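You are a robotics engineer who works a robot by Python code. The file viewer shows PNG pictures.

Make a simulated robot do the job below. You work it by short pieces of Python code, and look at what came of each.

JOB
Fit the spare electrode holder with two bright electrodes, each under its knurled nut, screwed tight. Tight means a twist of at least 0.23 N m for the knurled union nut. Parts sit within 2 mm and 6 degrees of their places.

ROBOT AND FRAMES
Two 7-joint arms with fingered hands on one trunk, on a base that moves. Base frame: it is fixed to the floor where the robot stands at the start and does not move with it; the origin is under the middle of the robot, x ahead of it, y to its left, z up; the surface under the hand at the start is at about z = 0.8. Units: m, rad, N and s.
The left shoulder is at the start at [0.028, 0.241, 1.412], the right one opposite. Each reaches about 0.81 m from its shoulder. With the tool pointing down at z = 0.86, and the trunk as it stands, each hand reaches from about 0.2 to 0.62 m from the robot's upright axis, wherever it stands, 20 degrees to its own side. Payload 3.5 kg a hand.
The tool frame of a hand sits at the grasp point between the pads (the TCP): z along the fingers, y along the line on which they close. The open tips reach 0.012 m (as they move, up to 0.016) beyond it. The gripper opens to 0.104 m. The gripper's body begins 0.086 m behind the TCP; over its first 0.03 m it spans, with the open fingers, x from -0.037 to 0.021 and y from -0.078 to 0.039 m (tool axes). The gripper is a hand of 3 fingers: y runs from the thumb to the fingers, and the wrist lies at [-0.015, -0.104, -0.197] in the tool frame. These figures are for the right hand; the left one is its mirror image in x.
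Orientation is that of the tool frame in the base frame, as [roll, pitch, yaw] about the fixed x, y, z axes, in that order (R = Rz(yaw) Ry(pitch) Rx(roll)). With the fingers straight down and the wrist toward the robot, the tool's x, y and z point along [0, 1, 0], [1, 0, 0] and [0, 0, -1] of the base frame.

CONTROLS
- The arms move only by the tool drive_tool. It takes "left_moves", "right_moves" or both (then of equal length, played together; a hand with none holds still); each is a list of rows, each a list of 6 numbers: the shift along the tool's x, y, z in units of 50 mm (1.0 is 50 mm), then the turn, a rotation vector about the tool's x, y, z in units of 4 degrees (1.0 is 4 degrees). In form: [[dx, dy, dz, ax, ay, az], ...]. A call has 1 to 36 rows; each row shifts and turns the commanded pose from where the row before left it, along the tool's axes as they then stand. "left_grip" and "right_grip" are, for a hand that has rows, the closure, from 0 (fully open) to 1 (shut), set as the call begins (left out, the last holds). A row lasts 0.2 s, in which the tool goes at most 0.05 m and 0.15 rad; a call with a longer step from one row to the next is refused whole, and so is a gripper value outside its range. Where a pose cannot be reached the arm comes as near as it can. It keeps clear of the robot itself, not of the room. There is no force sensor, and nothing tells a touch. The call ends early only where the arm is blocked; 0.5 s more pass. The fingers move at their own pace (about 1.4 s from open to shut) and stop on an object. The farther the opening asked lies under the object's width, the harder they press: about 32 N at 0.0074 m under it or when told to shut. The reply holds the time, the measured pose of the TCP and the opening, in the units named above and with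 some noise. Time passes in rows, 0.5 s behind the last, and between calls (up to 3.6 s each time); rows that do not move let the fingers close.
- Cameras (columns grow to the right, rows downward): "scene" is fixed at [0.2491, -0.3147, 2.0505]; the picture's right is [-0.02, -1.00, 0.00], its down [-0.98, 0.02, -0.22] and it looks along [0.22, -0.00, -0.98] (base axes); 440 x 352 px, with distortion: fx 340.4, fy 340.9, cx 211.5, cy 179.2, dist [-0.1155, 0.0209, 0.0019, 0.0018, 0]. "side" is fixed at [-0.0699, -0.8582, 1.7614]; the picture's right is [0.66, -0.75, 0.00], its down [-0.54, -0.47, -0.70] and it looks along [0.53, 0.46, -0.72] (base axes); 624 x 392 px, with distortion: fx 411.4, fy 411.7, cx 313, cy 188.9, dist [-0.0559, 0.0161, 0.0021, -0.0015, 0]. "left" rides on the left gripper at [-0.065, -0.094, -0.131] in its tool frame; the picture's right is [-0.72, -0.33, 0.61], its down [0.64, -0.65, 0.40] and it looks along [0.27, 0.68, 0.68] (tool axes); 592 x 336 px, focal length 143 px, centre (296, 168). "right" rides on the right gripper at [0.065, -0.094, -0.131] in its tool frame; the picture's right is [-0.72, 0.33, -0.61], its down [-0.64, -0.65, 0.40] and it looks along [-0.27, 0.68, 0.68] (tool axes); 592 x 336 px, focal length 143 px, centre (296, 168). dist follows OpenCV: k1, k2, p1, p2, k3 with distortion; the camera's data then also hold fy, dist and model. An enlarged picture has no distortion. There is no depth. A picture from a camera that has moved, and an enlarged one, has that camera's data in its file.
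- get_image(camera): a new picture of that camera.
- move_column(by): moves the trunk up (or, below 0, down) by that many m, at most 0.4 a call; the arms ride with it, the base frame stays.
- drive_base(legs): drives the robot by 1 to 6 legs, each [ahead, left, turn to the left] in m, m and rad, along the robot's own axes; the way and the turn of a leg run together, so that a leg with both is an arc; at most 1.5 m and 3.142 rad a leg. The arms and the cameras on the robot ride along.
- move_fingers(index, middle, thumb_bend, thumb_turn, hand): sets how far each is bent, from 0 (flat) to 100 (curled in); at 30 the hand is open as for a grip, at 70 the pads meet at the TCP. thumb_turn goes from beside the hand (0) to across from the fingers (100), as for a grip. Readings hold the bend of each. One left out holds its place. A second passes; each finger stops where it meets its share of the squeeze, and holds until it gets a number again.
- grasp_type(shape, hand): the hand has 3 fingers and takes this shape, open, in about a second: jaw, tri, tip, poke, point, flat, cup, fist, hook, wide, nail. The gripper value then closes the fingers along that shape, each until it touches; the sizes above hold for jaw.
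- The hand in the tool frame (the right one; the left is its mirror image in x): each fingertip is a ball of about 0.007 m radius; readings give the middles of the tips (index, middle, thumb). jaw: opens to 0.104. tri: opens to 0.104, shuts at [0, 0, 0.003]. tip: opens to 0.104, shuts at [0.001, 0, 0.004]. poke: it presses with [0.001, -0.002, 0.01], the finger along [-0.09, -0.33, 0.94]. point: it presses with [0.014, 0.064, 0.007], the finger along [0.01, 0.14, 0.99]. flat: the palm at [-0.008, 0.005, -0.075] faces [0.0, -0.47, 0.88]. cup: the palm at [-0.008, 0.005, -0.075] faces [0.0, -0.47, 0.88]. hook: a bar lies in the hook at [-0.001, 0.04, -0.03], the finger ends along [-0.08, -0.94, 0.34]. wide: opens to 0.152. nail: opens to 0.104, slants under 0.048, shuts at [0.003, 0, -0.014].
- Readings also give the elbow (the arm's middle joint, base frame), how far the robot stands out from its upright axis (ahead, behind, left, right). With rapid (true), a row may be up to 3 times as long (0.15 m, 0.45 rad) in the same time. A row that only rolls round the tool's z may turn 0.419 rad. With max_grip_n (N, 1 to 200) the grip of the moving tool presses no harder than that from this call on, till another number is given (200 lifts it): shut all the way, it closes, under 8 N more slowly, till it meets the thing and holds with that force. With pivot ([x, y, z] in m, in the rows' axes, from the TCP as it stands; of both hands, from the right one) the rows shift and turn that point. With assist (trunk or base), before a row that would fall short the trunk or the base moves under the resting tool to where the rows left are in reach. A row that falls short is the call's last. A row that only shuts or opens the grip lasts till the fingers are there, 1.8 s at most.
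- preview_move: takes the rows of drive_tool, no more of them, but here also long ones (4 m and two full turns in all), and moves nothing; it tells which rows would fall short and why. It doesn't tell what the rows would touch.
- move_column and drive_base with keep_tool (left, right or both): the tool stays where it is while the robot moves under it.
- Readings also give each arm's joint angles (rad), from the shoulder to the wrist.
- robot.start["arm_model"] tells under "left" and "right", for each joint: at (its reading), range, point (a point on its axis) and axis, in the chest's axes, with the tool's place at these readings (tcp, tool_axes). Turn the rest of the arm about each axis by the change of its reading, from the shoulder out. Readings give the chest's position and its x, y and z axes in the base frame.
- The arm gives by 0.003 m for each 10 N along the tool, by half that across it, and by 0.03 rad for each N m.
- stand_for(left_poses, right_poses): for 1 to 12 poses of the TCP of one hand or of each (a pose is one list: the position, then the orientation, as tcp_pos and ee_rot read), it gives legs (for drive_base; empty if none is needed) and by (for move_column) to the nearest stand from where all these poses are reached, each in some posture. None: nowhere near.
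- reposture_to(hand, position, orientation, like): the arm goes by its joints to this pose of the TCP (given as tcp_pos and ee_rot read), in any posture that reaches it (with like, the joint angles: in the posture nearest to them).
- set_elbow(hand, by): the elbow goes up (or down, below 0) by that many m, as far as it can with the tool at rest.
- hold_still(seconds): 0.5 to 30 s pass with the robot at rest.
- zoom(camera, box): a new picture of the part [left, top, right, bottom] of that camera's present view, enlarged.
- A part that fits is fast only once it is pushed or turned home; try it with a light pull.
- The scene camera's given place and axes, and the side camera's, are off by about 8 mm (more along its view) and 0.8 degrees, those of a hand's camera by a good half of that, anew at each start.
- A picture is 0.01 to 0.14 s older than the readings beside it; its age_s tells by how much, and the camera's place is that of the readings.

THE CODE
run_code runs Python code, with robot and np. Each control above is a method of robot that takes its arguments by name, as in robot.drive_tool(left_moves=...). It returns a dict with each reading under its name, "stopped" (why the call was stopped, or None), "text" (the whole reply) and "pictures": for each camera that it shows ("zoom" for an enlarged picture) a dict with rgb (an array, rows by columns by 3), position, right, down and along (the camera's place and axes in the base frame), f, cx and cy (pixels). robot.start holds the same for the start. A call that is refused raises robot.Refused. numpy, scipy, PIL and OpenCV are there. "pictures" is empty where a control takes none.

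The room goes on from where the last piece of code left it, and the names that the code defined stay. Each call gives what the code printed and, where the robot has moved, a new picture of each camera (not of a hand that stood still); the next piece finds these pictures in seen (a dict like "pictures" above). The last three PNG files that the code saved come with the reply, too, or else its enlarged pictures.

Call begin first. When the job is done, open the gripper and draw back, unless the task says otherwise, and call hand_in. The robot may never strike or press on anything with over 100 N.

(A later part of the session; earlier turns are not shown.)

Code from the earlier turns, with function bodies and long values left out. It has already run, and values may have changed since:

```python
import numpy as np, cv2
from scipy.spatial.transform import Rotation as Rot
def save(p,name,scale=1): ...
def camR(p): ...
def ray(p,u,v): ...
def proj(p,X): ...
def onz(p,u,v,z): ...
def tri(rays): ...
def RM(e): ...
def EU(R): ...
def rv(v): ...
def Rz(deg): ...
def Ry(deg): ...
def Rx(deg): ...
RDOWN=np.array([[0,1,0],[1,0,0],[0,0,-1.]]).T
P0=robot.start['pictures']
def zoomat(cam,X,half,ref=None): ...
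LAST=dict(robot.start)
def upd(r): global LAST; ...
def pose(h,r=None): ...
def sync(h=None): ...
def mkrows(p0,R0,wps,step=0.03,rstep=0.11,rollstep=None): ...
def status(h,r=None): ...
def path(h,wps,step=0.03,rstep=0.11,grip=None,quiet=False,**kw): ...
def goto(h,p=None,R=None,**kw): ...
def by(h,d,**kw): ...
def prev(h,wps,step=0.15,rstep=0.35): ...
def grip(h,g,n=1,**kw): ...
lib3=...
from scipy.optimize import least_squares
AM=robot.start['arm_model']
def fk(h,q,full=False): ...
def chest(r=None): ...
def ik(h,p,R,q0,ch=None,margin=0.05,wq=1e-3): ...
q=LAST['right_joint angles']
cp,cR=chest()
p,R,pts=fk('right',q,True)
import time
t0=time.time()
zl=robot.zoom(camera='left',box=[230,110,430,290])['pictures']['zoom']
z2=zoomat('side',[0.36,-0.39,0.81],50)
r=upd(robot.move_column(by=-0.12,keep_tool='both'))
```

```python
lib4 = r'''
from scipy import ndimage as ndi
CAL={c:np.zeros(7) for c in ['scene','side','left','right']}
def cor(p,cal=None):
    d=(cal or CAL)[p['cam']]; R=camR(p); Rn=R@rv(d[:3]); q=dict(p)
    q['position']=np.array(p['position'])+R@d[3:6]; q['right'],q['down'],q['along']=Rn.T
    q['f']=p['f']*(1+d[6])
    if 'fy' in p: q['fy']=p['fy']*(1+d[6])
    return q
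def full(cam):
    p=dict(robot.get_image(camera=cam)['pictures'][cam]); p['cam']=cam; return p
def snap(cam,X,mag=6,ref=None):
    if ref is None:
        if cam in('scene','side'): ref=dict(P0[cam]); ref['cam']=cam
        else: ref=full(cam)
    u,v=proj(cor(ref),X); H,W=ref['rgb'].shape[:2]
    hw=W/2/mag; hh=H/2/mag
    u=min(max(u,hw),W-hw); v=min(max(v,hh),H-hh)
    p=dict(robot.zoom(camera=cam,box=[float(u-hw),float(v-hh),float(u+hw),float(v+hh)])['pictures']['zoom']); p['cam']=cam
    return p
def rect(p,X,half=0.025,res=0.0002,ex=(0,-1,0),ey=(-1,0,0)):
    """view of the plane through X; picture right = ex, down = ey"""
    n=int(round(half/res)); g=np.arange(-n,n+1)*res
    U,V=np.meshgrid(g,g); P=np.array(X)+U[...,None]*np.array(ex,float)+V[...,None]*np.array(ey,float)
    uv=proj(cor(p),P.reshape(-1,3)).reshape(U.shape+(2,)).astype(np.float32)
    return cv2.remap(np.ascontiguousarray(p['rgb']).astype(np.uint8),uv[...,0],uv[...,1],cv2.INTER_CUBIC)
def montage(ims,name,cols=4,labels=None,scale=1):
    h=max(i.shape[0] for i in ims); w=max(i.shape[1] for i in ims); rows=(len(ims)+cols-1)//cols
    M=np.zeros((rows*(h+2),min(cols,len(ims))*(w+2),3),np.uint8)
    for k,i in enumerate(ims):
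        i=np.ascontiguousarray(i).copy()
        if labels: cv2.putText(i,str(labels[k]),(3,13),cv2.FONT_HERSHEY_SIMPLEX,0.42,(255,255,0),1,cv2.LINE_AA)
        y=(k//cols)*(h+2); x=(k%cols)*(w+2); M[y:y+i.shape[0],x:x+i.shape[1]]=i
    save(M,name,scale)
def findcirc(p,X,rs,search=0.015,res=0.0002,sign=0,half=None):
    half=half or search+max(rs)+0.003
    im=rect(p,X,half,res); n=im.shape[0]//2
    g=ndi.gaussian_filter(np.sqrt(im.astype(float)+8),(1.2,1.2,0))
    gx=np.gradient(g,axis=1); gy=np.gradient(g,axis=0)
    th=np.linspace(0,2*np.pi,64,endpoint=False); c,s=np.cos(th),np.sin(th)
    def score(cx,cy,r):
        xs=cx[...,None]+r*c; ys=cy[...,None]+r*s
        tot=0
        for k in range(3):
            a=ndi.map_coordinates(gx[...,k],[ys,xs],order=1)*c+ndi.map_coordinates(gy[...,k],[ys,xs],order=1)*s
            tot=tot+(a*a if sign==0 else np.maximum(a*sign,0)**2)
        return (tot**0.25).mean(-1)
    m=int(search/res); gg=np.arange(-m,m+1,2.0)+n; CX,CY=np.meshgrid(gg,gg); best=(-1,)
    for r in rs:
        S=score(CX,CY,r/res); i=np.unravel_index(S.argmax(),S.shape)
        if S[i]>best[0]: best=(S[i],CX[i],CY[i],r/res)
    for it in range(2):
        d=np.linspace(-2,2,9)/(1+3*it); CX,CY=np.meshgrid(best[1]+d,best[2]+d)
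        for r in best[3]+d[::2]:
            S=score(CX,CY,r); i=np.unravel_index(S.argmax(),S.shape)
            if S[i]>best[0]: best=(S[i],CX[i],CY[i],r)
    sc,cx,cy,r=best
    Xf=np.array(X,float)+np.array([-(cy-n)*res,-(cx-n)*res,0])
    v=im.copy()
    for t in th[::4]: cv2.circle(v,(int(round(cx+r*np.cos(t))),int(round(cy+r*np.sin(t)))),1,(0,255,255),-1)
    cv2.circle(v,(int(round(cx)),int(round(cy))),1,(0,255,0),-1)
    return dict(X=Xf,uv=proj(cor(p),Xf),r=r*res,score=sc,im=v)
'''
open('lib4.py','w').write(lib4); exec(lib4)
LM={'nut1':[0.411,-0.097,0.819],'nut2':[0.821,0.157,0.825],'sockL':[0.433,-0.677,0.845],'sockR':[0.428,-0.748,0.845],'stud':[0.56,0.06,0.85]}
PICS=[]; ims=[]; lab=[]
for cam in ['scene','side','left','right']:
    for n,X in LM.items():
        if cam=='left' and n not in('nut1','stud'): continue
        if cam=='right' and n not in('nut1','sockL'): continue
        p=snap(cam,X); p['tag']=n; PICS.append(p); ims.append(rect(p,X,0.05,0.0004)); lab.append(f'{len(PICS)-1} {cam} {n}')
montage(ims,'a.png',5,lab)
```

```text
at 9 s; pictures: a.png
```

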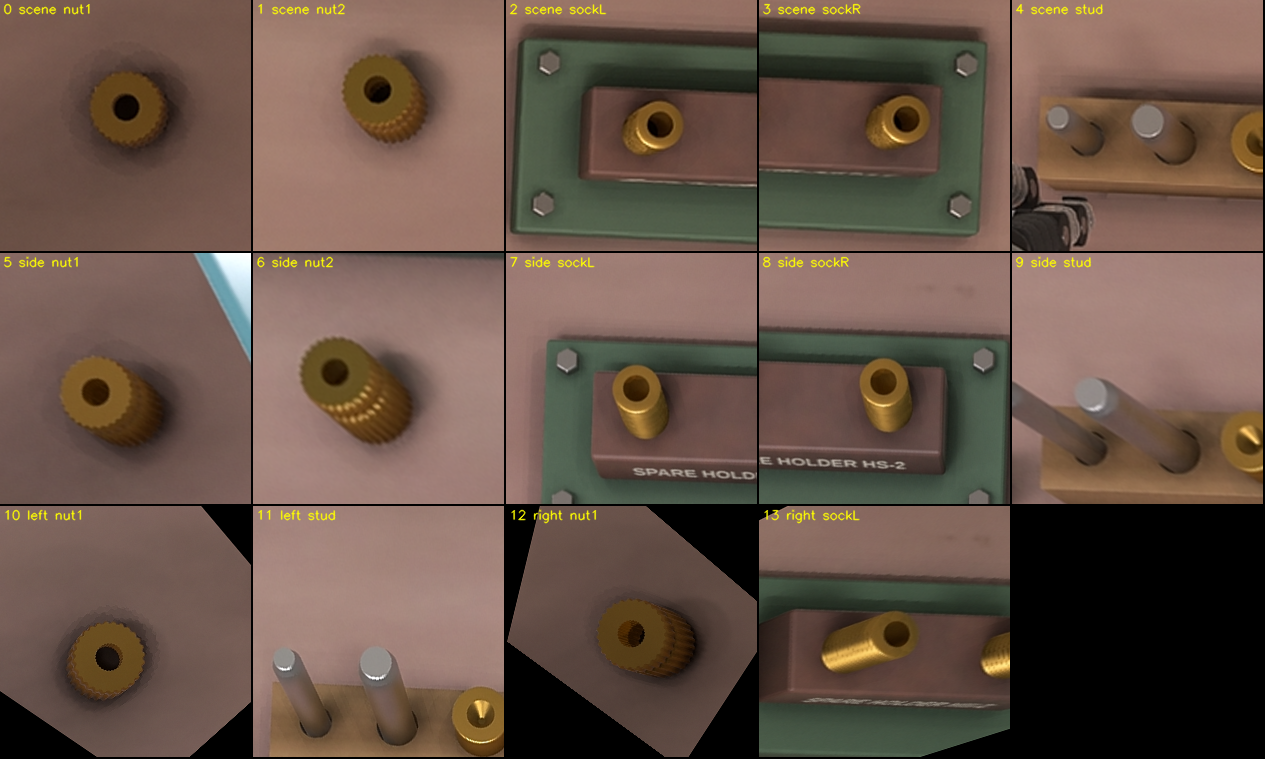

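```python
lib5 = r'''
OBS=[]
RAD={'nut1':0.0054,'nut2':0.0054,'sockL':0.0054,'sockR':0.0054,'stud':0.006,'stud2':0.004,'bLF':0.0046,'bLN':0.0046,'bRF':0.0046,'bRN':0.0046}
def observe(p,n,X=None,search=0.002):
    X=LM[n] if X is None else X
    f=findcirc(p,X,[RAD[n]-0.0003,RAD[n],RAD[n]+0.0003],search=search,half=0.016)
    OBS.append(dict(p=p,n=n,uv=f['uv'],r=f['r'],im=f['im'],X=f['X'])); return f
def ba(verbose=True):
    names=sorted({o['n'] for o in OBS}); cams=list(CAL)
    x0=np.r_[np.concatenate([CAL[c] for c in cams]),np.concatenate([LM[n] for n in names])]
    sig={c:np.r_[[0.010]*3,[0.006,0.006,0.012],0.002] if c in('scene','side') else np.r_[[0.006]*3,[0.004,0.004,0.006],0.002] for c in cams}
    def un(x): return {c:x[7*i:7*i+7] for i,c in enumerate(cams)},{n:x[28+3*i:31+3*i] for i,n in enumerate(names)}
    def res(x):
        cal,L=un(x); out=[]
        for o in OBS:
            q=cor(o['p'],cal); d=np.dot(L[o['n']]-q['position'],q['along'])
            out.append((proj(q,L[o['n']])-o['uv'])*d/q['f'])
        return np.array(out)
    def f(x):
        cal,L=un(x)
        return np.r_[res(x).ravel()/0.0003,np.concatenate([cal[c]/sig[c] for c in cams])]
    s=least_squares(f,x0,x_scale=0.001); cal,L=un(s.x); CAL.update(cal); LM.update(L)
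    cov=np.linalg.pinv(s.jac.T@s.jac); sd=np.sqrt(np.diag(cov)); e=np.linalg.norm(res(s.x),axis=1)*1000
    if verbose:
        for i,c in enumerate(cams): print(c,np.degrees(cal[c][:3]).round(2),(cal[c][3:6]*1000).round(1),cal[c][6].round(4),'sd',(sd[7*i+3:7*i+6]*1000).round(1))
        for i,n in enumerate(names): print(n,L[n],'sd mm',(sd[28+3*i:31+3*i]*1000).round(2))
        print('rms mm',np.sqrt((e**2).mean()).round(3),'worst',[(int(i),OBS[i]['p']['cam'],OBS[i]['n'],round(float(e[i]),2)) for i in np.argsort(-e)[:6]])
'''
open('lib5.py','w').write(lib5); exec(lib5)
def frommont(k,x,y,cols=5,size=253,res=0.0004):
    x-= (k%cols)*size; y-=(k//cols)*size
    return np.array(LM0[PICS[k]['tag']])+np.array([-(y-125)*res,-(x-125)*res,0])
LM0={k:list(v) for k,v in LM.items()}
man=[(0,'nut1',126,107),(1,'nut2',377,89),(2,'sockL',660,124),(3,'sockR',906,119),(4,'stud',1147,120),(4,'stud2',1057,117),
(5,'nut1',96,391),(6,'nut2',334,372),(7,'sockL',636,388),(8,'sockR',883,381),(9,'stud',1090,392),
(10,'nut1',107,657),(11,'stud',376,662),(11,'stud2',284,659),(12,'nut1',631,633),(13,'sockL',896,634),
(2,'bLF',549,62),(2,'bLN',543,204),(3,'bRF',966,63),(3,'bRN',960,205),(7,'bLF',567,359),(7,'bLN',562,499),(8,'bRF',983,359),(8,'bRN',979,499)]
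for k,n,x,y in man:
    X=frommont(k,x,y); observe(PICS[k],n,X,0.001)
    if n not in LM: LM[n]=X
montage([o['im'] for o in OBS],'a.png',8,[f"{i} {o['n']} {o['r']*1000:.1f}" for i,o in enumerate(OBS)])
ba()
```

```text
scene [-0.27 -0.25 -0.32] [-0.3  3.  -4. ] -0.0002 sd [5.  4.9 7.7]
side [-0.26  0.16  0.16] [1.5 0.6 6.6] 0.0004 sd [4.8 4.8 8.1]
left [-0.03 -0.12 -0.22] [-1.8 -1.8  5.3] 0.0002 sd [3.2 3.2 4.4]
right [-0.18  0.02  0.11] [-0.2  2.1 -4.2] -0.0002 sd [3.3 3.1 4. ]
bLF [ 0.4568 -0.6483  0.8109] sd mm [4.13 4.69 5.2 ]
bLN [ 0.3986 -0.6461  0.8112] sd mm [3.95 4.64 5.18]
bRF [ 0.4516 -0.7887  0.8111] sd mm [4.32 5.67 5.41]
bRN [ 0.3934 -0.7865  0.8112] sd mm [4.15 5.61 5.41]
nut1 [ 0.4084 -0.0902  0.8123] sd mm [3.86 3.37 5.32]
nut2 [0.83   0.1713 0.8121] sd mm [7.33 5.56 7.19]
sockL [ 0.4264 -0.6834  0.8457] sd mm [3.99 4.85 4.94]
sockR [ 0.4239 -0.7516  0.8459] sd mm [4.09 5.33 5.06]
stud [0.55   0.0622 0.8522] sd mm [4.69 4.2  5.55]
stud2 [0.5514 0.0982 0.8521] sd mm [4.76 4.47 5.68]
rms mm 0.062 worst [(9, 'side', 'sockR', 0.1), (3, 'scene', 'sockR', 0.1), (21, 'side', 'bLN', 0.09), (17, 'scene', 'bLN', 0.09), (20, 'side', 'bLF', 0.09), (16, 'scene', 'bLF', 0.09)]
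at 9 s; pictures: a.png
```

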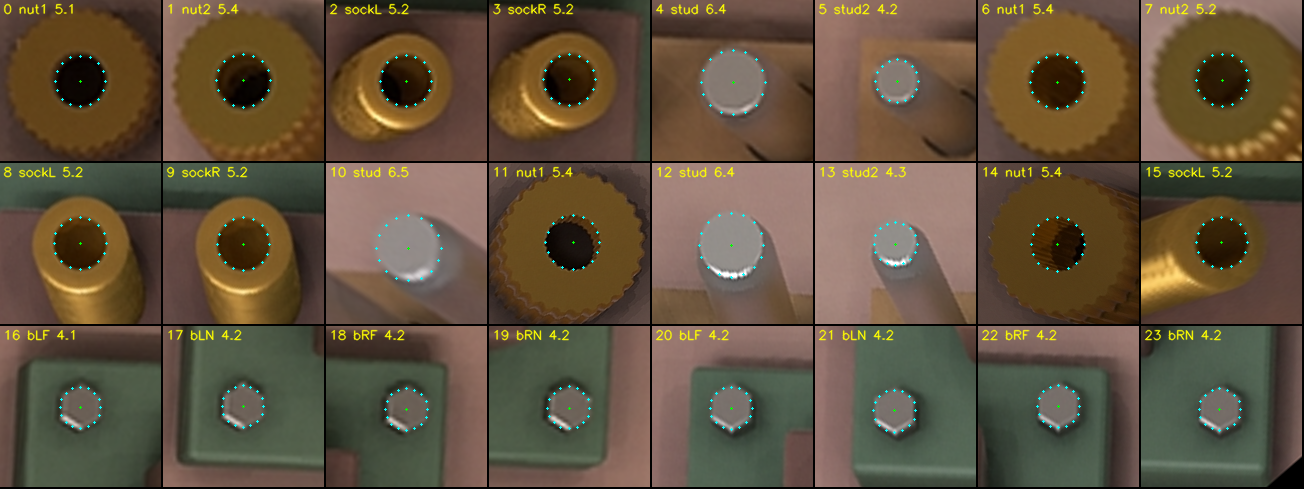

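```python
RAD.update({'sockL':0.0052,'sockR':0.0052,'stud':0.0064,'stud2':0.0043,'bLF':0.0042,'bLN':0.0042,'bRF':0.0042,'bRN':0.0042})
def settle(s=0.8): return upd(robot.hold_still(seconds=s))
NEW=[]
def views(h,names):
    settle(); ref=full(h)
    for n in names:
        u,v=proj(cor(ref),LM[n])
        if not(10<u<582 and 10<v<326): continue
        p=snap(h,LM[n],ref=ref); p['tag']=n; NEW.append(p)
for p_,yaw in [([0.42,0.0,0.93],-50),([0.42,-0.05,0.92],10),([0.46,0.02,0.95],50)]:
    r=goto('left',p_,Rz(yaw)@RDOWN)
    if r['stopped']: break
    views('left',['nut1','stud'])
for p_,yaw in [([0.42,-0.55,0.95],-50),([0.40,-0.60,0.95],-20)]:
    r=goto('right',p_,Rz(yaw)@RDOWN)
    if r['stopped']: break
    views('right',['sockL','sockR','nut1'])
montage([rect(p,LM[p['tag']],0.05,0.0004) for p in NEW],'a.png',5,[f"{i} {p['cam']} {p['tag']}" for i,p in enumerate(NEW)])
```

```text
t=11.3 left p=[ 0.421  -0.0019  0.9302] e=[179.6  -0.1  39.9] w=0.1035 q=[ 0.65  0.32 -0.9   1.92  0.57 -1.34  0.19] | err mm [ 1.  -1.9  0.2] deg [-0.3  -0.32 -0.07]
t=14.5 left p=[ 0.4201 -0.0495  0.9203] e=[179.9   0.1 100.2] w=0.1035 q=[ 0.62 -0.08 -1.07  1.7  -0.18 -1.82  1.18] | err mm [0.1 0.5 0.3] deg [-0.1  -0.11  0.15]
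t=18.4 left p=[0.4608 0.0206 0.949 ] e=[-179.9    0.1  139.9] w=0.1036 q=[ 1.48  0.02 -1.79  1.52  0.97 -1.82  2.41] | err mm [ 0.8  0.6 -1. ] deg [-0.14 -0.03 -0.08]
t=21.2 right p=[ 0.421  -0.5485  0.949 ] e=[-179.7   -0.2   39.9] w=0.1037 q=[ 0.1   0.73  0.3   1.83  0.3  -1.52  0.74] | err mm [ 1.   1.5 -1. ] deg [ 0.39  0.03 -0.12]
t=23.4 right p=[ 0.4006 -0.5997  0.9512] e=[179.9  -0.2  70. ] w=0.1037 q=[-0.1   0.87  0.53  1.64  0.84 -1.21  0.07] | err mm [0.6 0.3 1.2] deg [ 0.11 -0.2   0.02]
at 24 s; pictures: scene, right, left, side, a.png
```

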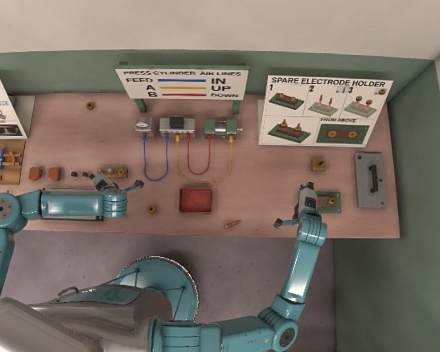

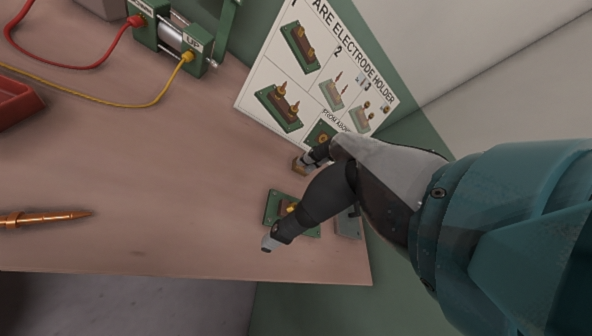

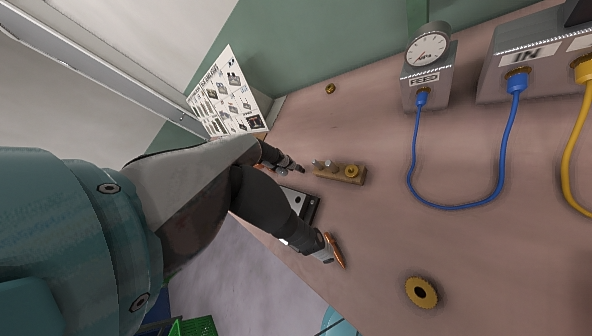

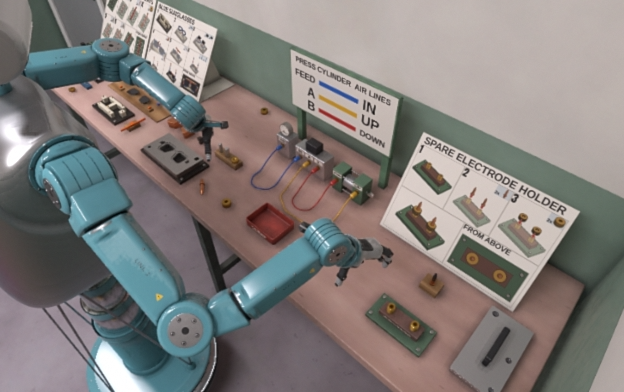

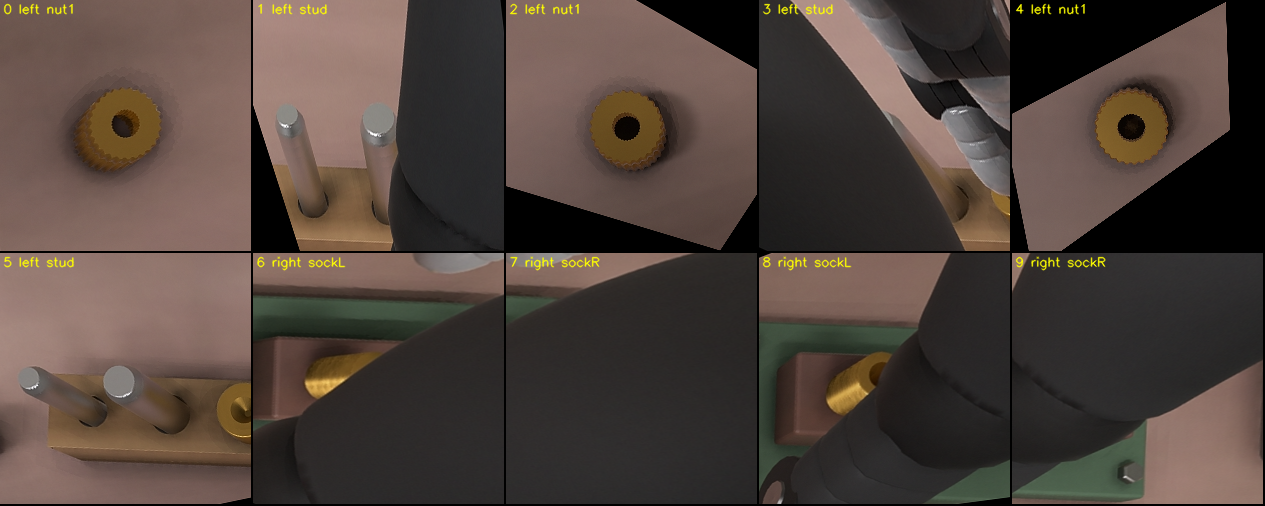

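```python
n0=len(OBS)
for k in (0,2,4): observe(NEW[k],'nut1',search=0.002)
for k,n,x,y in [(1,'stud',378-253,118),(1,'stud2',287-253,115),(5,'stud',119,381-253),(5,'stud2',29,378-253)]:
    X=np.array(LM['stud'])+np.array([-(y-125)*0.0004,-(x-125)*0.0004,0]); observe(NEW[k],n,X,0.001)
ba()
NEW=[]
for p_,yaw in [([0.42,-0.70,0.96],-45),([0.47,-0.69,0.96],-80),([0.40,-0.69,0.96],-15)]:
    r=goto('right',p_,Rz(yaw)@RDOWN)
    if r['stopped']: break
    views('right',['sockL','sockR'])
montage([rect(p,LM[p['tag']],0.05,0.0004) for p in NEW]+[o['im'] for o in OBS[n0:]],'a.png',5,[f"{i} {p['cam']} {p['tag']}" for i,p in enumerate(NEW)]+['']*9)
```

```text
scene [-0.28 -0.28 -0.36] [-3.   3.7  1.5] 0.0 sd [4.8 4.8 4.8]
side [ 0.07 -0.03  0.19] [ 1.9  4.5 12.5] 0.0005 sd [4.5 4.1 5.1]
left [ 0.02 -0.31 -0.1 ] [-2.7 -2.9  1.4] 0.0039 sd [2.2 1.6 2.3]
right [-0.08 -0.1   0.2 ] [-1.4 -0.2 -6. ] -0.0002 sd [2.9 2.5 2.6]
bLF [ 0.4561 -0.6427  0.8137] sd mm [1.87 2.32 3.79]
bLN [ 0.3983 -0.6407  0.8139] sd mm [1.83 2.31 3.74]
bRF [ 0.451  -0.7822  0.8137] sd mm [2.25 2.88 4.06]
bRN [ 0.3932 -0.7801  0.8137] sd mm [2.21 2.86 4.03]
nut1 [ 0.4073 -0.0888  0.8176] sd mm [0.37 0.4  3.43]
nut2 [0.8221 0.1681 0.8234] sd mm [2.07 1.77 4.54]
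sockL [ 0.426  -0.6778  0.8478] sd mm [1.92 2.43 3.72]
sockR [ 0.4236 -0.7455  0.8478] sd mm [2.11 2.7  3.87]
stud [0.5465 0.061  0.8604] sd mm [0.54 0.41 3.48]
stud2 [0.5479 0.0968 0.8605] sd mm [0.57 0.48 3.47]
rms mm 0.411 worst [(25, 'left', 'nut1', 1.25), (26, 'left', 'nut1', 1.07), (28, 'left', 'stud2', 0.78), (11, 'left', 'nut1', 0.72), (24, 'left', 'nut1', 0.68), (13, 'left', 'stud2', 0.46)]
t=25.4 right p=[ 0.4192 -0.6984  0.9618] e=[-179.5   -0.3   45.1] w=0.1037 q=[ 0.23  0.96  0.36  1.26  0.61 -1.2   0.33] | err mm [-0.8  1.6  1.8] deg [0.59 0.11 0.09]
t=27.9 right p=[ 0.4691 -0.6893  0.9588] e=[-180.    -0.1    9.8] w=0.1037 q=[ 0.7   0.8   0.06  1.02  0.07 -1.41  0.95] | err mm [-0.9  0.7 -1.2] deg [ 0.04 -0.05 -0.2 ]
t=31.2 right p=[ 0.4002 -0.6901  0.9592] e=[-180.     0.1   75.2] w=0.1037 q=[ 0.1   1.02  0.47  1.17  1.08 -1.14 -0.37] | err mm [ 0.2 -0.1 -0.8] deg [-0.1   0.06  0.23]
at 32 s; pictures: scene, right, side, a.png
```

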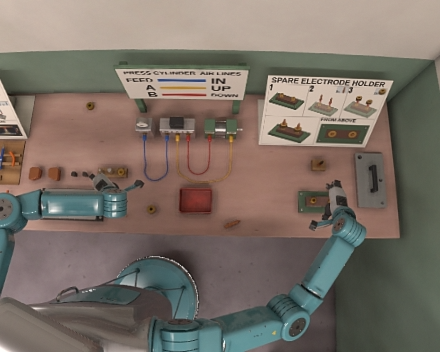

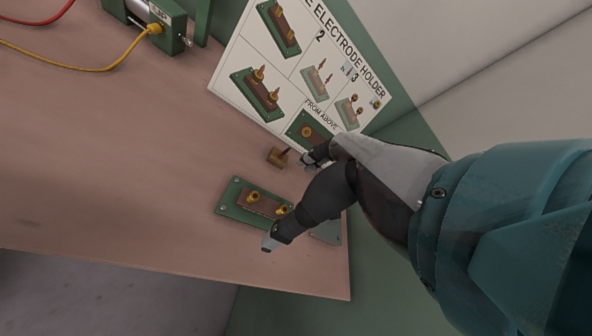

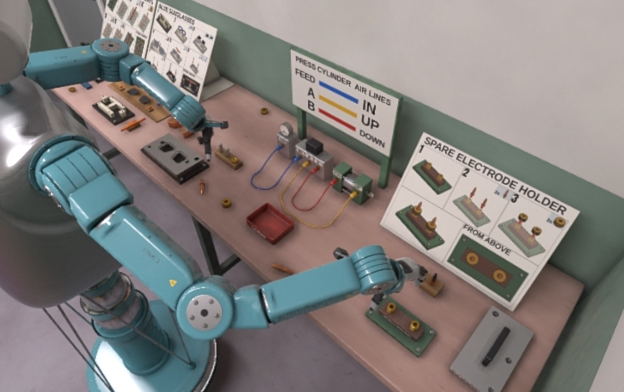

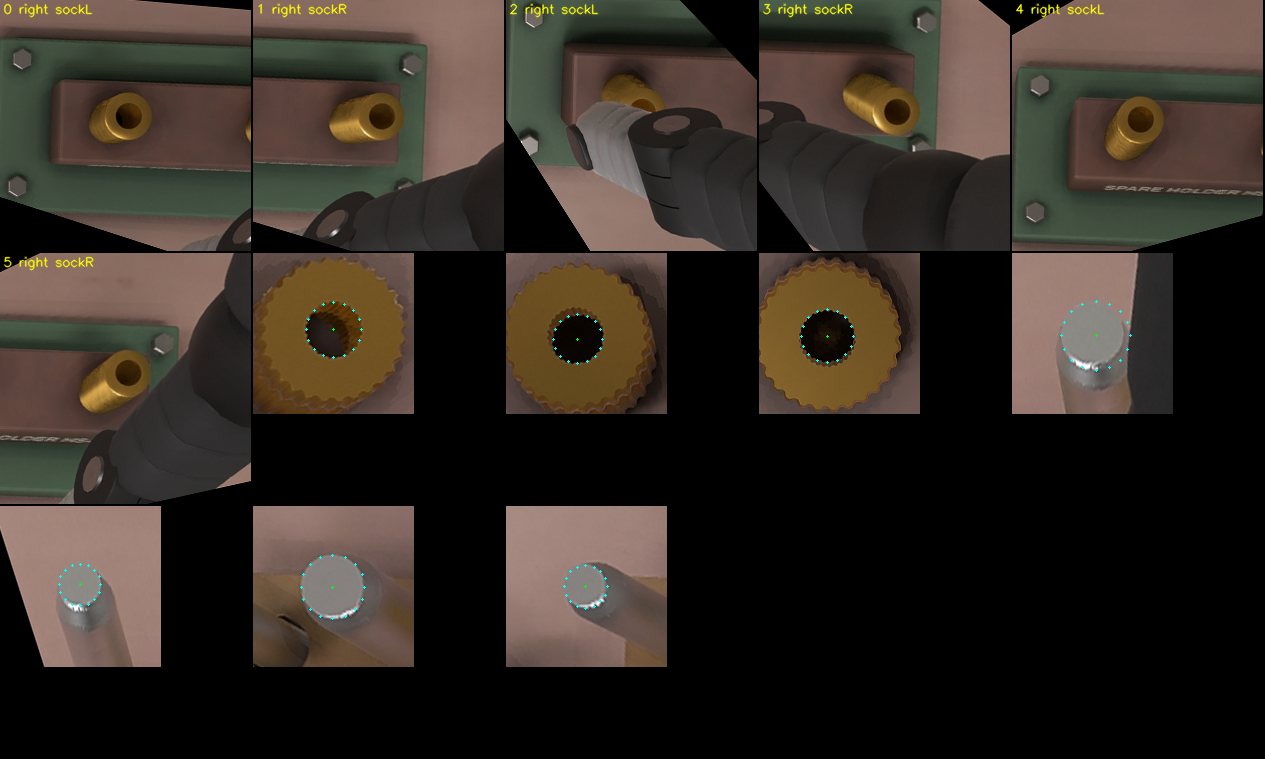

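```python
n0=len(OBS)
for k,n,x,y in [(0,'sockL',128,117),(0,'bLF',22,59),(0,'bLN',17,186),(1,'sockR',381,116),(1,'bRF',412,64),(3,'sockR',897,111),(3,'bRF',926,21),(4,'sockL',1141,119),(4,'bLF',1039,85),(4,'bLN',1035,212),(5,'sockR',128,372),(5,'bRF',163,343)]:
    x-=(k%5)*253; y-=(k//5)*253
    X=np.array(LM[NEW[k]['tag']])+np.array([-(y-125)*0.0004,-(x-125)*0.0004,0]); observe(NEW[k],n,X,0.001)
ba()
montage([o['im'] for o in OBS[n0:]],'a.png',6,[f"{i+n0} {o['n']} {o['r']*1000:.1f}" for i,o in enumerate(OBS[n0:])])
def resid():
    for i,o in enumerate(OBS):
        X=onz(cor(o['p']),*o['uv'],LM[o['n']][2]); print(i,o['p']['cam'],o['n'],((X-LM[o['n']])[:2]*1000).round(2),np.array(o['p']['position']).round(3))
resid()
```

```text
scene [-0.25 -0.13 -0.53] [-3.8  3.1 -5.6] -0.0002 sd [3.9 4.5 3.8]
side [-0.03  0.09 -0.1 ] [1.9 2.7 5.4] 0.0002 sd [3.1 3.9 3.2]
left [-0.13 -0.49 -0.15] [-0.7 -3.2  1.8] 0.0044 sd [1.9 1.5 2.2]
right [-0.1  -0.19  0.  ] [ 2.8  1.2 -5.6] -0.0008 sd [1.9 1.5 2.2]
bLF [ 0.4577 -0.6475  0.8147] sd mm [0.37 0.26 3.16]
bLN [ 0.3996 -0.6455  0.8148] sd mm [0.31 0.26 3.12]
bRF [ 0.453  -0.7878  0.8146] sd mm [0.3  0.31 3.16]
bRN [ 0.3948 -0.7858  0.8151] sd mm [0.45 0.35 3.23]
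nut1 [ 0.4077 -0.0896  0.8147] sd mm [0.24 0.25 3.04]
nut2 [0.8248 0.1699 0.8203] sd mm [1.6  1.43 4.25]
sockL [ 0.4273 -0.6827  0.8493] sd mm [0.33 0.29 3.11]
sockR [ 0.4251 -0.7508  0.8494] sd mm [0.3  0.26 3.08]
stud [0.5473 0.0614 0.8578] sd mm [0.4  0.34 3.16]
stud2 [0.5486 0.0974 0.858 ] sd mm [0.41 0.39 3.15]
rms mm 0.504 worst [(25, 'left', 'nut1', 1.22), (26, 'left', 'nut1', 1.09), (37, 'right', 'bRF', 0.91), (28, 'left', 'stud2', 0.9), (35, 'right', 'bRF', 0.87), (36, 'right', 'sockR', 0.86)]
0 scene nut1 [-0.15 -0.47] [ 0.249 -0.315  2.05 ]
1 scene nut2 [-0.1   0.06] [ 0.249 -0.315  2.05 ]
2 scene sockL [0.05 0.11] [ 0.249 -0.315  2.05 ]
3 scene sockR [ 0.12 -0.02] [ 0.249 -0.315  2.05 ]
4 scene stud [0.31 0.29] [ 0.249 -0.315  2.05 ]
5 scene stud2 [ 0.06 -0.04] [ 0.249 -0.315  2.05 ]
6 side nut1 [0.2  0.36] [-0.07  -0.858  1.761]
7 side nut2 [ 0.11 -0.04] [-0.07  -0.858  1.761]
8 side sockL [ 0.  -0.1] [-0.07  -0.858  1.761]
9 side sockR [-0.13  0.08] [-0.07  -0.858  1.761]
10 side stud [-0.36 -0.24] [-0.07  -0.858  1.761]
11 left nut1 [ 0.2  -0.66] [ 0.325 -0.016  1.131]
12 left stud [-0.34 -0.3 ] [ 0.325 -0.016  1.131]
13 left stud2 [-0.5  -0.62] [ 0.325 -0.016  1.131]
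14 right nut1 [-0.02 -0.06] [ 0.325 -0.356  1.133]
15 right sockL [-0.14  0.07] [ 0.325 -0.356  1.133]
16 scene bLF [-0.09  0.14] [ 0.249 -0.315  2.05 ]
17 scene bLN [-0.2   0.14] [ 0.249 -0.315  2.05 ]
18 scene bRF [-0.03 -0.17] [ 0.249 -0.315  2.05 ]
19 scene bRN [ 0.05 -0.04] [ 0.249 -0.315  2.05 ]
20 side bLF [ 0.1  -0.09] [-0.07  -0.858  1.761]
21 side bLN [-0.01 -0.13] [-0.07  -0.858  1.761]
22 side bRF [0.12 0.1 ] [-0.07  -0.858  1.761]
23 side bRN [-0.06  0.03] [-0.07  -0.858  1.761]
24 left nut1 [ 0.45 -0.39] [0.309 0.029 1.06 ]
25 left nut1 [-1.14  0.06] [ 0.338 -0.129  1.05 ]
26 left nut1 [0.48 0.52] [ 0.449 -0.093  1.079]
27 left stud [ 0.51 -0.01] [0.309 0.029 1.06 ]
28 left stud2 [0.99 0.68] [0.309 0.029 1.06 ]
29 left stud [-0.08  0.06] [ 0.449 -0.093  1.079]
30 left stud2 [-0.27 -0.45] [ 0.449 -0.093  1.079]
31 right sockL [-0.23  0.37] [ 0.398 -0.587  1.093]
32 right bLF [-0.21  0.39] [ 0.398 -0.587  1.093]
33 right bLN [-0.19  0.46] [ 0.398 -0.587  1.093]
34 right sockR [-0.41  0.75] [ 0.398 -0.587  1.093]
35 right bRF [-0.53  0.9 ] [ 0.398 -0.587  1.093]
36 right sockR [ 0.03 -0.98] [ 0.518 -0.586  1.092]
37 right bRF [ 0.19 -1.04] [ 0.518 -0.586  1.092]
38 right sockL [ 0.4  -0.43] [ 0.327 -0.604  1.09 ]
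39 right bLF [ 0.24 -0.48] [ 0.327 -0.604  1.09 ]
40 right bLN [ 0.4  -0.55] [ 0.327 -0.604  1.09 ]
41 right sockR [0.15 0.14] [ 0.327 -0.604  1.09 ]
42 right bRF [0.06 0.26] [ 0.327 -0.604  1.09 ]
at 32 s; pictures: a.png
```

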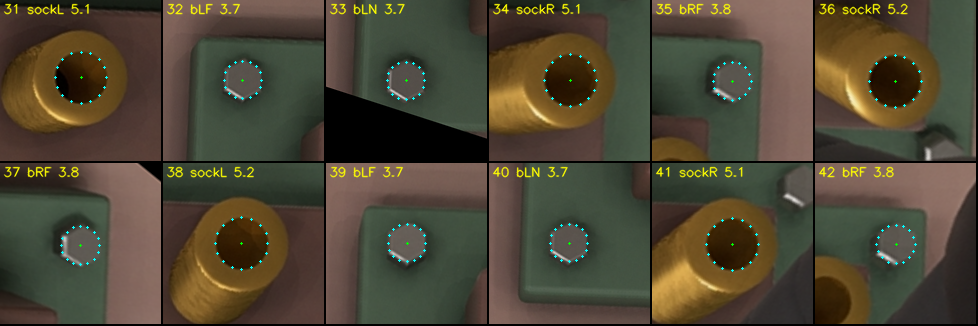

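```python
goto('right',[0.40,-0.45,1.02],Rz(-10)@RDOWN)
goto('left',[0.42,0.04,0.92],Rz(-40)@RDOWN)
settle()
E1=np.array([0.405,0.022,0.802])
ps=[snap(c,E1) for c in ['scene','side','left']]
def grid(im,res,step=0.01):
    im=im.copy(); n=im.shape[0]//2; k=step/res
    for i in range(-20,21):
        for j in range(-20,21):
            x,y=int(round(n+i*k)),int(round(n+j*k))
            if 0<=x<im.shape[1] and 0<=y<im.shape[0]: cv2.circle(im,(x,y),2 if i==j==0 else 1,(0,255,255),-1)
    return im
montage([grid(rect(p,E1,0.04,0.0002),0.0002) for p in ps],'a.png',3)
```

```text
t=34.2 right p=[ 0.4006 -0.4502  1.0211] e=[-180.     0.2   80. ] w=0.1037 q=[-0.08  0.9   0.43  2.16  0.82 -1.48  0.37] | err mm [ 0.6 -0.2  1.1] deg [-0.16  0.06 -0.02]
t=37.6 left p=[0.4204 0.0413 0.9198] e=[-180.    -0.3   49.8] w=0.1036 q=[ 1.67  0.47 -2.16  2.01  0.56 -0.76  1.38] | err mm [ 0.4  1.3 -0.2] deg [ 0.28 -0.2  -0.15]
at 38 s; pictures: scene, right, left, side, a.png
```

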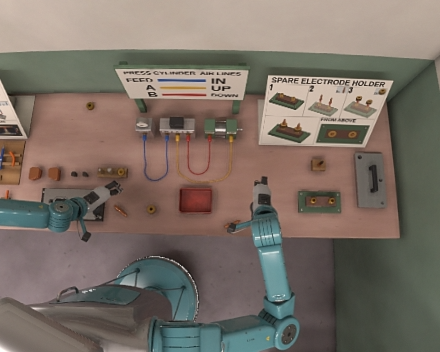

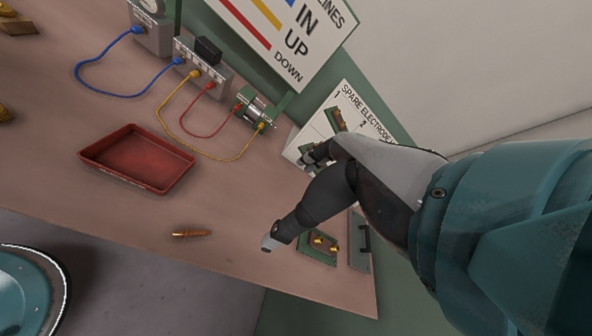

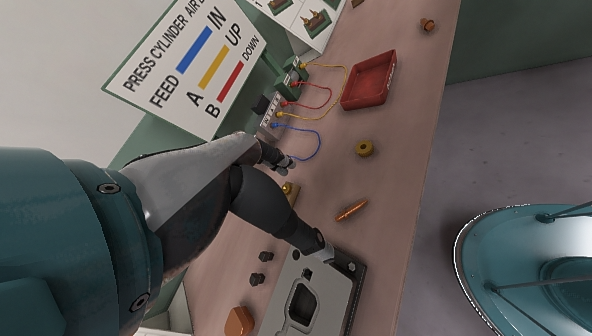

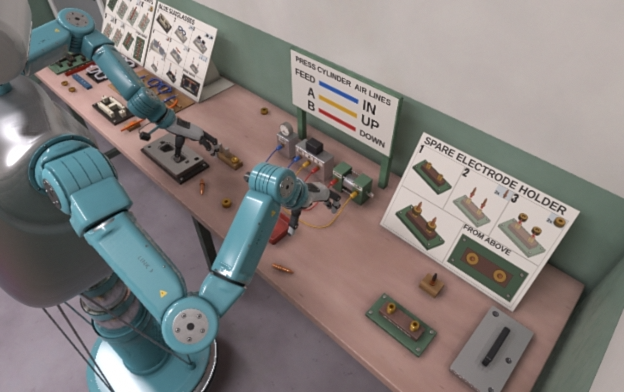

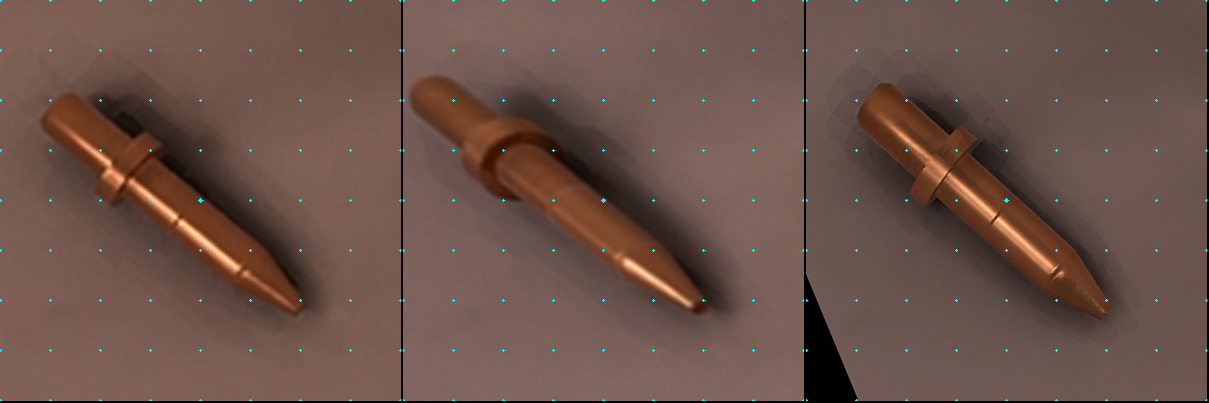

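```python
lib6 = r'''
EL=np.array([[0,4.0],[0.8,4.8],[16,4.8],[16,8],[20,8],[20,5],[50,5],[63,1.5]])/1000
def basis(a):
    a=a/np.linalg.norm(a); t=np.eye(3)[np.argmin(abs(a))]; u=np.cross(a,t); u/=np.linalg.norm(u); return u,np.cross(a,u)
def silmask(q,b,a,prof,shape,S=4):
    u,v=basis(a); th=np.linspace(0,2*np.pi,48,endpoint=False); C=np.outer(np.cos(th),u)+np.outer(np.sin(th),v)
    m=np.zeros((shape[0]*S,shape[1]*S),np.uint8)
    for (s0,r0),(s1,r1) in zip(prof[:-1],prof[1:]):
        P=proj(q,np.r_[b+s0*a+r0*C,b+s1*a+r1*C]); P=(P+0.5)*S-0.5
        cv2.fillConvexPoly(m,cv2.convexHull(np.round(P*16).astype(np.int32)),255,cv2.LINE_8,4)
    return m
def silpts(q,b,a,prof,shape):
    """3D points of the outline, with their 2D outward normals"""
    S=4; m=silmask(q,b,a,prof,shape,S); o=np.array(q['position']); pts=[];nrm=[];key=[]
    u,v=basis(a)
    for k,((s0,r0),(s1,r1)) in enumerate(zip(prof[:-1],prof[1:])):
        if s1-s0>0.0015:
            for t in np.linspace(0.1,0.9,max(2,int((s1-s0)/0.001))):
                s=s0+t*(s1-s0); r=r0+t*(r1-r0); n=np.cross(a,b+s*a-o); n/=np.linalg.norm(n)
                for sg in(1,-1): pts.append(b+s*a+sg*r*n); key.append((k,t,sg*n))
    for k,(s,r) in enumerate(prof):
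        for t in np.linspace(0,2*np.pi,max(8,int(r*2*np.pi/0.001)),endpoint=False):
            n=np.cos(t)*u+np.sin(t)*v; pts.append(b+s*a+r*n); key.append((min(k,len(prof)-2),float(k==len(prof)-1),n))
    P=proj(q,np.array(pts)); g=ndi.gaussian_filter(m.astype(np.float32)/255,3.0); Q=((P+0.5)*S-0.5)[:,::-1].T
    val=ndi.map_coordinates(g,Q,order=1); gy,gx=np.gradient(g)
    N=-np.stack([ndi.map_coordinates(gx,Q,order=1),ndi.map_coordinates(gy,Q,order=1)],1); nn=np.linalg.norm(N,axis=1)
    ok=(val>0.35)&(val<0.62)&(nn>0.08)&(P[:,0]>4)&(P[:,1]>4)&(P[:,0]<shape[1]-5)&(P[:,1]<shape[0]-5)
    return P[ok],N[ok]/nn[ok,None],[key[i] for i in np.where(ok)[0]]
def chroma(p):
    f=np.asarray(p['rgb']).astype(float); f=ndi.gaussian_filter(f,(0.6,0.6,0)); return (f[...,0]-f[...,2])/(f.sum(-1)+15)
def fitrev(ps,b,a,prof,ranges=(1.5,0.8,0.5),free=None,col=chroma,thr=0.06,smin=-1,smax=1,prior=None,verbose=True):
    b=np.array(b,float); a=np.array(a,float); a/=np.linalg.norm(a); prof=prof.copy(); qs=[cor(p) for p in ps]; Cs=[col(p) for p in ps]; free=free or []
    for rg in ranges:
        D=[]
        for q,C in zip(qs,Cs):
            P,N,K=silpts(q,b,a,prof,C.shape)
            if len(P)==0: D.append(None); continue
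            dirv=b+prof[-1,0]/2*a-q['position']; mmpx=np.dot(dirv,q['along'])/q['f']*1000
            w=max(rg/mmpx,1.5); ts=np.arange(-w-1.5,w+1.51,0.25)
            XY=P[:,None,:]+ts[None,:,None]*N[:,None,:]
            V=ndi.map_coordinates(C,[XY[...,1],XY[...,0]],order=1,mode='nearest')
            G=V[:,:-12]-V[:,12:]; G2=ndi.gaussian_filter1d(V[:,4:-8]-V[:,8:-4],1.5,axis=1); i=G2.argmax(1); g=G[np.arange(len(P)),i]
            ss=np.array([prof[k,0]+t*(prof[k+1,0]-prof[k,0]) for k,t,n in K])
            ok=(g>thr)&(i>0)&(i<G.shape[1]-1)&(ss>=smin)&(ss<=smax); T=P+ts[i+6][:,None]*N
            if ok.sum()==0: D.append(None); continue
            K=[K[j] for j in np.where(ok)[0]]
            D.append((q,T[ok],N[ok],np.array([k[0] for k in K]),np.array([k[1] for k in K]),np.array([k[2] for k in K]),mmpx))
        u,v=basis(a); mid=prof[-1,0]/2
        def un(x):
            R=rv((x[3]*u+x[4]*v)*30); pr=prof.copy()
            for j,idx in enumerate(free):
                for ij in idx: pr[ij]+=x[5+j]
            a2=R@a; return b+mid*a+x[:3]-mid*a2,a2,R,pr
        def f(x):
            b2,a2,R,pr=un(x); out=[]
            for d in D:
                if d is None: continue
                q,T,N,k,t,n,mmpx=d; sr=pr[k]+t[:,None]*(pr[k+1]-pr[k])
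                X=b2+sr[:,:1]*a2+sr[:,1:]*(n@R.T); out.append(((proj(q,X)-T)*N).sum(-1)*mmpx)
            out.append(x*20)
            if prior: out.append(prior(b2,a2))
            return np.concatenate(out)
        s=least_squares(f,np.zeros(5+len(free)),loss='soft_l1',f_scale=0.15,x_scale=0.001); b,a,_,prof=un(s.x)
    if verbose: print('fit b',b,'a',a,'n',[0 if d is None else len(d[1]) for d in D],'med mm',np.median(abs(s.fun)).round(3))
    return b,a,prof
def overlay(p,items,X=None,half=0.04,size=400,marks=()):
    q=cor(p); im=np.asarray(p['rgb']).astype(np.uint8)
    if X is None: b,a,pr=items[0]; X=b+a*pr[-1,0]/2
    c=proj(q,X); hp=half*q['f']/np.dot(X-q['position'],q['along']); k=size/(2*hp)
    M=np.array([[k,0,size/2-k*c[0]],[0,k,size/2-k*c[1]]]); out=cv2.warpAffine(im,M,(size,size),flags=cv2.INTER_CUBIC)
    for b,a,pr in items:
        P,N,K=silpts(q,np.array(b,float),np.array(a,float),pr,im.shape[:2])
        for x,y in P@M[:,:2].T+M[:,2]:
            if 0<=x<size-1 and 0<=y<size-1: out[int(round(y)),int(round(x))]=(0,255,255)
    for m in marks:
        for x,y in np.atleast_2d(proj(q,m))@M[:,:2].T+M[:,2]:
            if 0<=x<size-1 and 0<=y<size-1: out[int(round(y)),int(round(x))]=(0,255,0)
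    return out
def ring(c,r,a=(0,0,1),n=40):
    u,v=basis(np.array(a,float)); th=np.linspace(0,2*np.pi,n,endpoint=False); return np.array(c)+r*(np.outer(np.cos(th),u)+np.outer(np.sin(th),v))
'''
open('lib6.py','w').write(lib6); exec(lib6)
def R2W(X0,x,y,res=0.0002,n=200): return np.array(X0)+np.array([-(y-n)*res,-(x-n)*res,0])
def tri2(ps,X0,uvs): return tri([ray(cor(p),*proj(cor(p),R2W(X0,*uv))) for p,uv in zip(ps,uvs)])
b,e1=tri2(ps,E1,[(55,106),(432-403,95),(871-806,100)]); t,e2=tri2(ps,E1,[(298,312),(699-403,307),(1104-806,315)]); print(b,e1,t,e2,np.linalg.norm(t-b))
b,a,pr=fitrev(ps,b,t-b,EL,ranges=(1.5,1.0,0.6,0.5),free=[[(1,1),(2,1),(0,1)],[(2,0),(3,0)],[(4,0),(5,0)],[(3,1),(4,1)],[(5,1),(6,1)],[(6,0)],[(7,0)],[(7,1)]])
print(pr*1000)
montage([overlay(p,[(b,a,pr)]) for p in ps],'a.png',3)
```

```text
[0.4223 0.0491 0.809 ] [0.0005 0.0003 0.0006] [0.3826 0.0023 0.8024] [0.     0.0007 0.0007] 0.06167678894291414
fit b [0.4222 0.0494 0.8082] a [-0.6351 -0.7632 -0.1194] n [163, 114, 159] med mm 0.155
[[ 0.      3.737 ]
 [ 0.8     4.537 ]
 [16.7814  4.537 ]
 [16.7814  7.389 ]
 [20.5909  7.389 ]
 [20.5909  4.5008]
 [49.337   4.5008]
 [61.6079  1.6375]]
at 38 s; pictures: a.png
```

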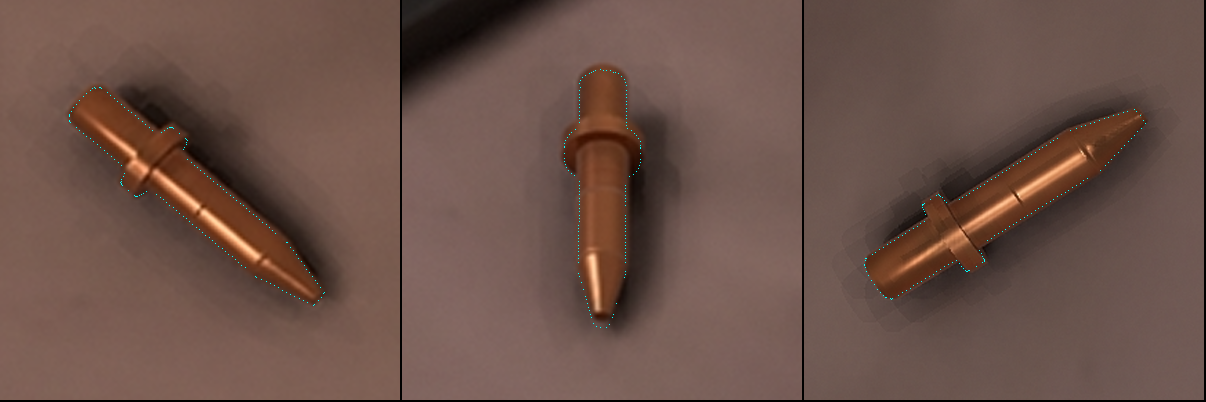

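```python
EL=np.array([[0,3.9],[0.8,4.7],[16.6,4.7],[16.6,7.6],[20.6,7.6],[20.6,4.7],[49.5,4.7],[62,1.7]])/1000
E1b,E1a=b.copy(),a.copy()
grip('left',0.7); grip('left',0.9); settle()
p,R=pose('left')
tips=[p+R@np.array(t) for t in LAST['left_fingertips']]
ps=[snap('left',p),snap('side',p),snap('right',p),snap('scene',p)]
def ballmarks(p,c,r=0.007):
    return ring(c,r,np.array(c)-cor(p)['position'])
montage([overlay(q,[],X=p,half=0.035,size=500,marks=[ballmarks(q,t) for t in tips]) for q in ps],'a.png',2)
```

```text
t=40.3 left p=[0.4202 0.041  0.9196] e=[180.   -0.2  49.8] w=0.0301 q=[ 1.67  0.47 -2.16  2.01  0.56 -0.76  1.39] | err mm [ 0.2  1.  -0.4] deg [ 0.11 -0.14 -0.15]
  tips [[-0.0061, 0.022, 0.004], [0.011, 0.0223, 0.0034], [-0.0002, -0.0234, 0.0029]] bend [58.0, 58.0, 58.0, 100.0]
t=41.6 left p=[0.4202 0.041  0.9196] e=[180.   -0.2  49.8] w=0.0092 q=[ 1.67  0.47 -2.16  2.01  0.56 -0.76  1.39] | err mm [ 0.2  1.  -0.4] deg [ 0.11 -0.14 -0.15]
  tips [[-0.0052, 0.0117, 0.0045], [0.0107, 0.0121, 0.003], [-0.0005, -0.0132, 0.0024]] bend [66.0, 66.0, 67.0, 100.0]
at 42 s; pictures: scene, left, side, a.png
```

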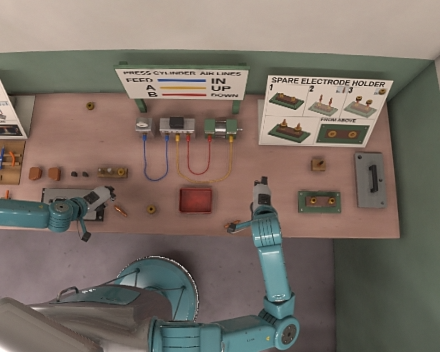

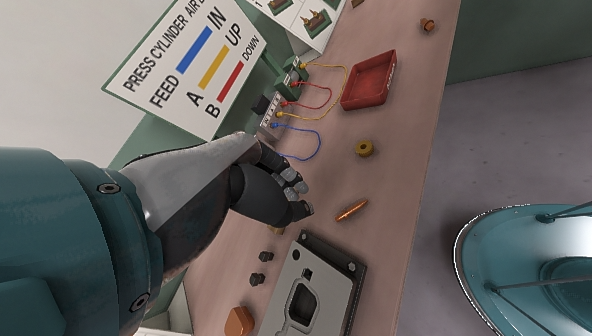

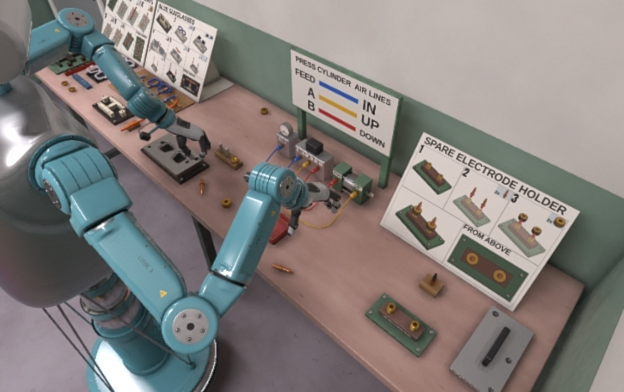

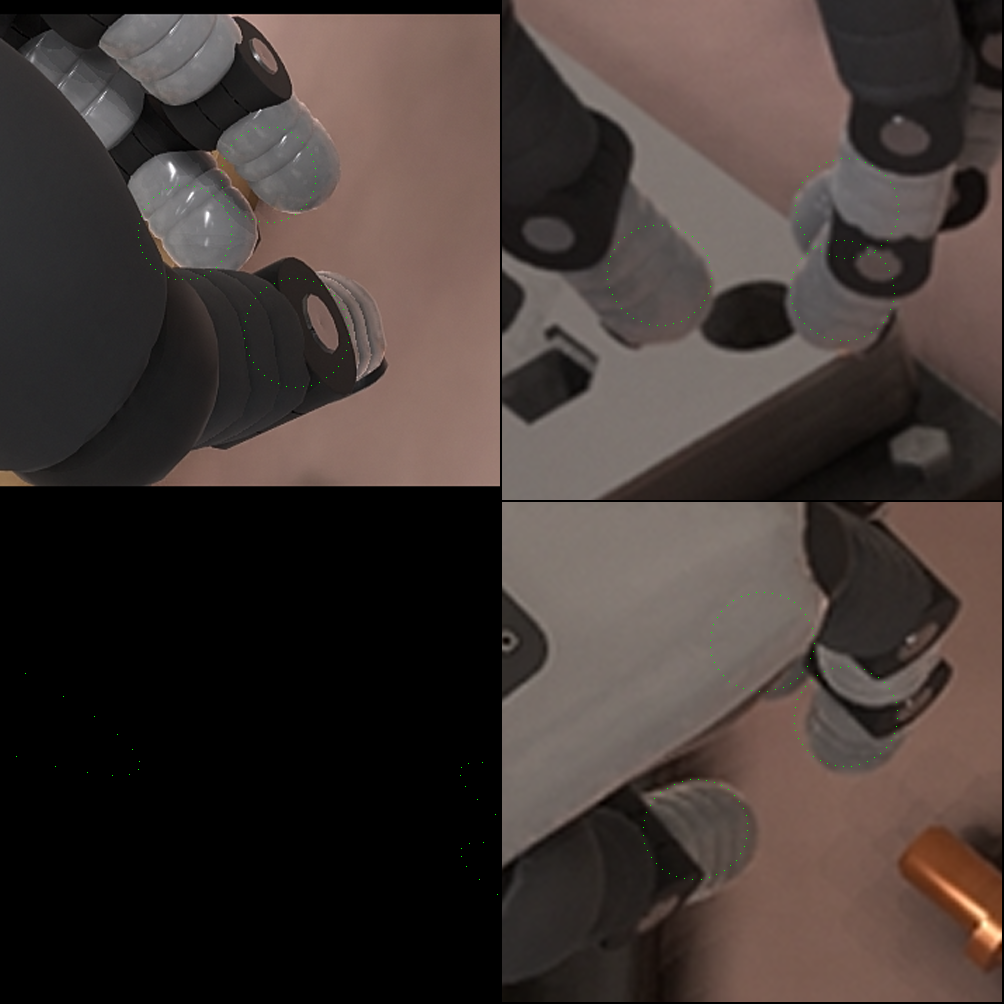

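```python
goto('left',[0.40,0.27,1.0],Rz(-40)@RDOWN,grip=0.0)
print(LAST['left_elbow'],LAST['stands out'])
ang=np.degrees(np.arctan2(E1a[1],E1a[0])); yaw1=(ang-90)%360; print(ang,yaw1)
G1=E1b+E1a*0.0392; print(G1)
wps=[([0.42,-0.25,0.98],Rz(50)@RDOWN),([0.40,-0.10,0.95],Rz(100)@RDOWN),([G1[0],G1[1],0.90],Rz(yaw1)@RDOWN),([G1[0],G1[1],0.81],Rz(yaw1)@RDOWN)]
r=prev('right',wps)
q=LAST['right_joint angles']
for p_,R_ in wps:
    q,e=ik('right',p_,R_,q); print(q.round(2),round(e,4),(chest()[0]+chest()[1]@fk('right',q,True)[2][3]).round(3))
```

```text
t=44.7 left p=[0.3979 0.2684 0.9982] e=[179.9  -0.1  49.8] w=0.099 q=[ 1.9   1.37 -2.14  2.22  1.24 -0.65  0.26] | err mm [-2.1 -1.6 -1.8] deg [-0.01 -0.19 -0.15]
[0.1317, 0.5307, 1.2776] [0.475, 0.24, 0.6, 0.556]
-129.76707106878905 140.23292893121095
[0.3973 0.0195 0.8036]
every row is in reach
right fingertips at the last pose, as now bent (base frame): [[0.347, 0.053, 0.809], [0.357, 0.066, 0.808], [0.441, -0.017, 0.809]]
[ 0.31  0.7  -0.11  2.08  1.09 -1.5  -0.35] 0.0 [ 0.131 -0.432  1.053]
[ 0.63  0.41 -0.55  1.8   1.24 -1.67 -0.92] 0.0 [ 0.218 -0.347  1.044]
[ 0.9   0.03 -0.9   1.18  1.28 -1.73 -1.53] 0.0 [ 0.282 -0.226  1.079]
[ 0.85 -0.05 -0.95  0.87  1.22 -1.56 -1.78] 0.0 [ 0.271 -0.203  1.069]
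at 45 s; pictures: scene, left, side
```

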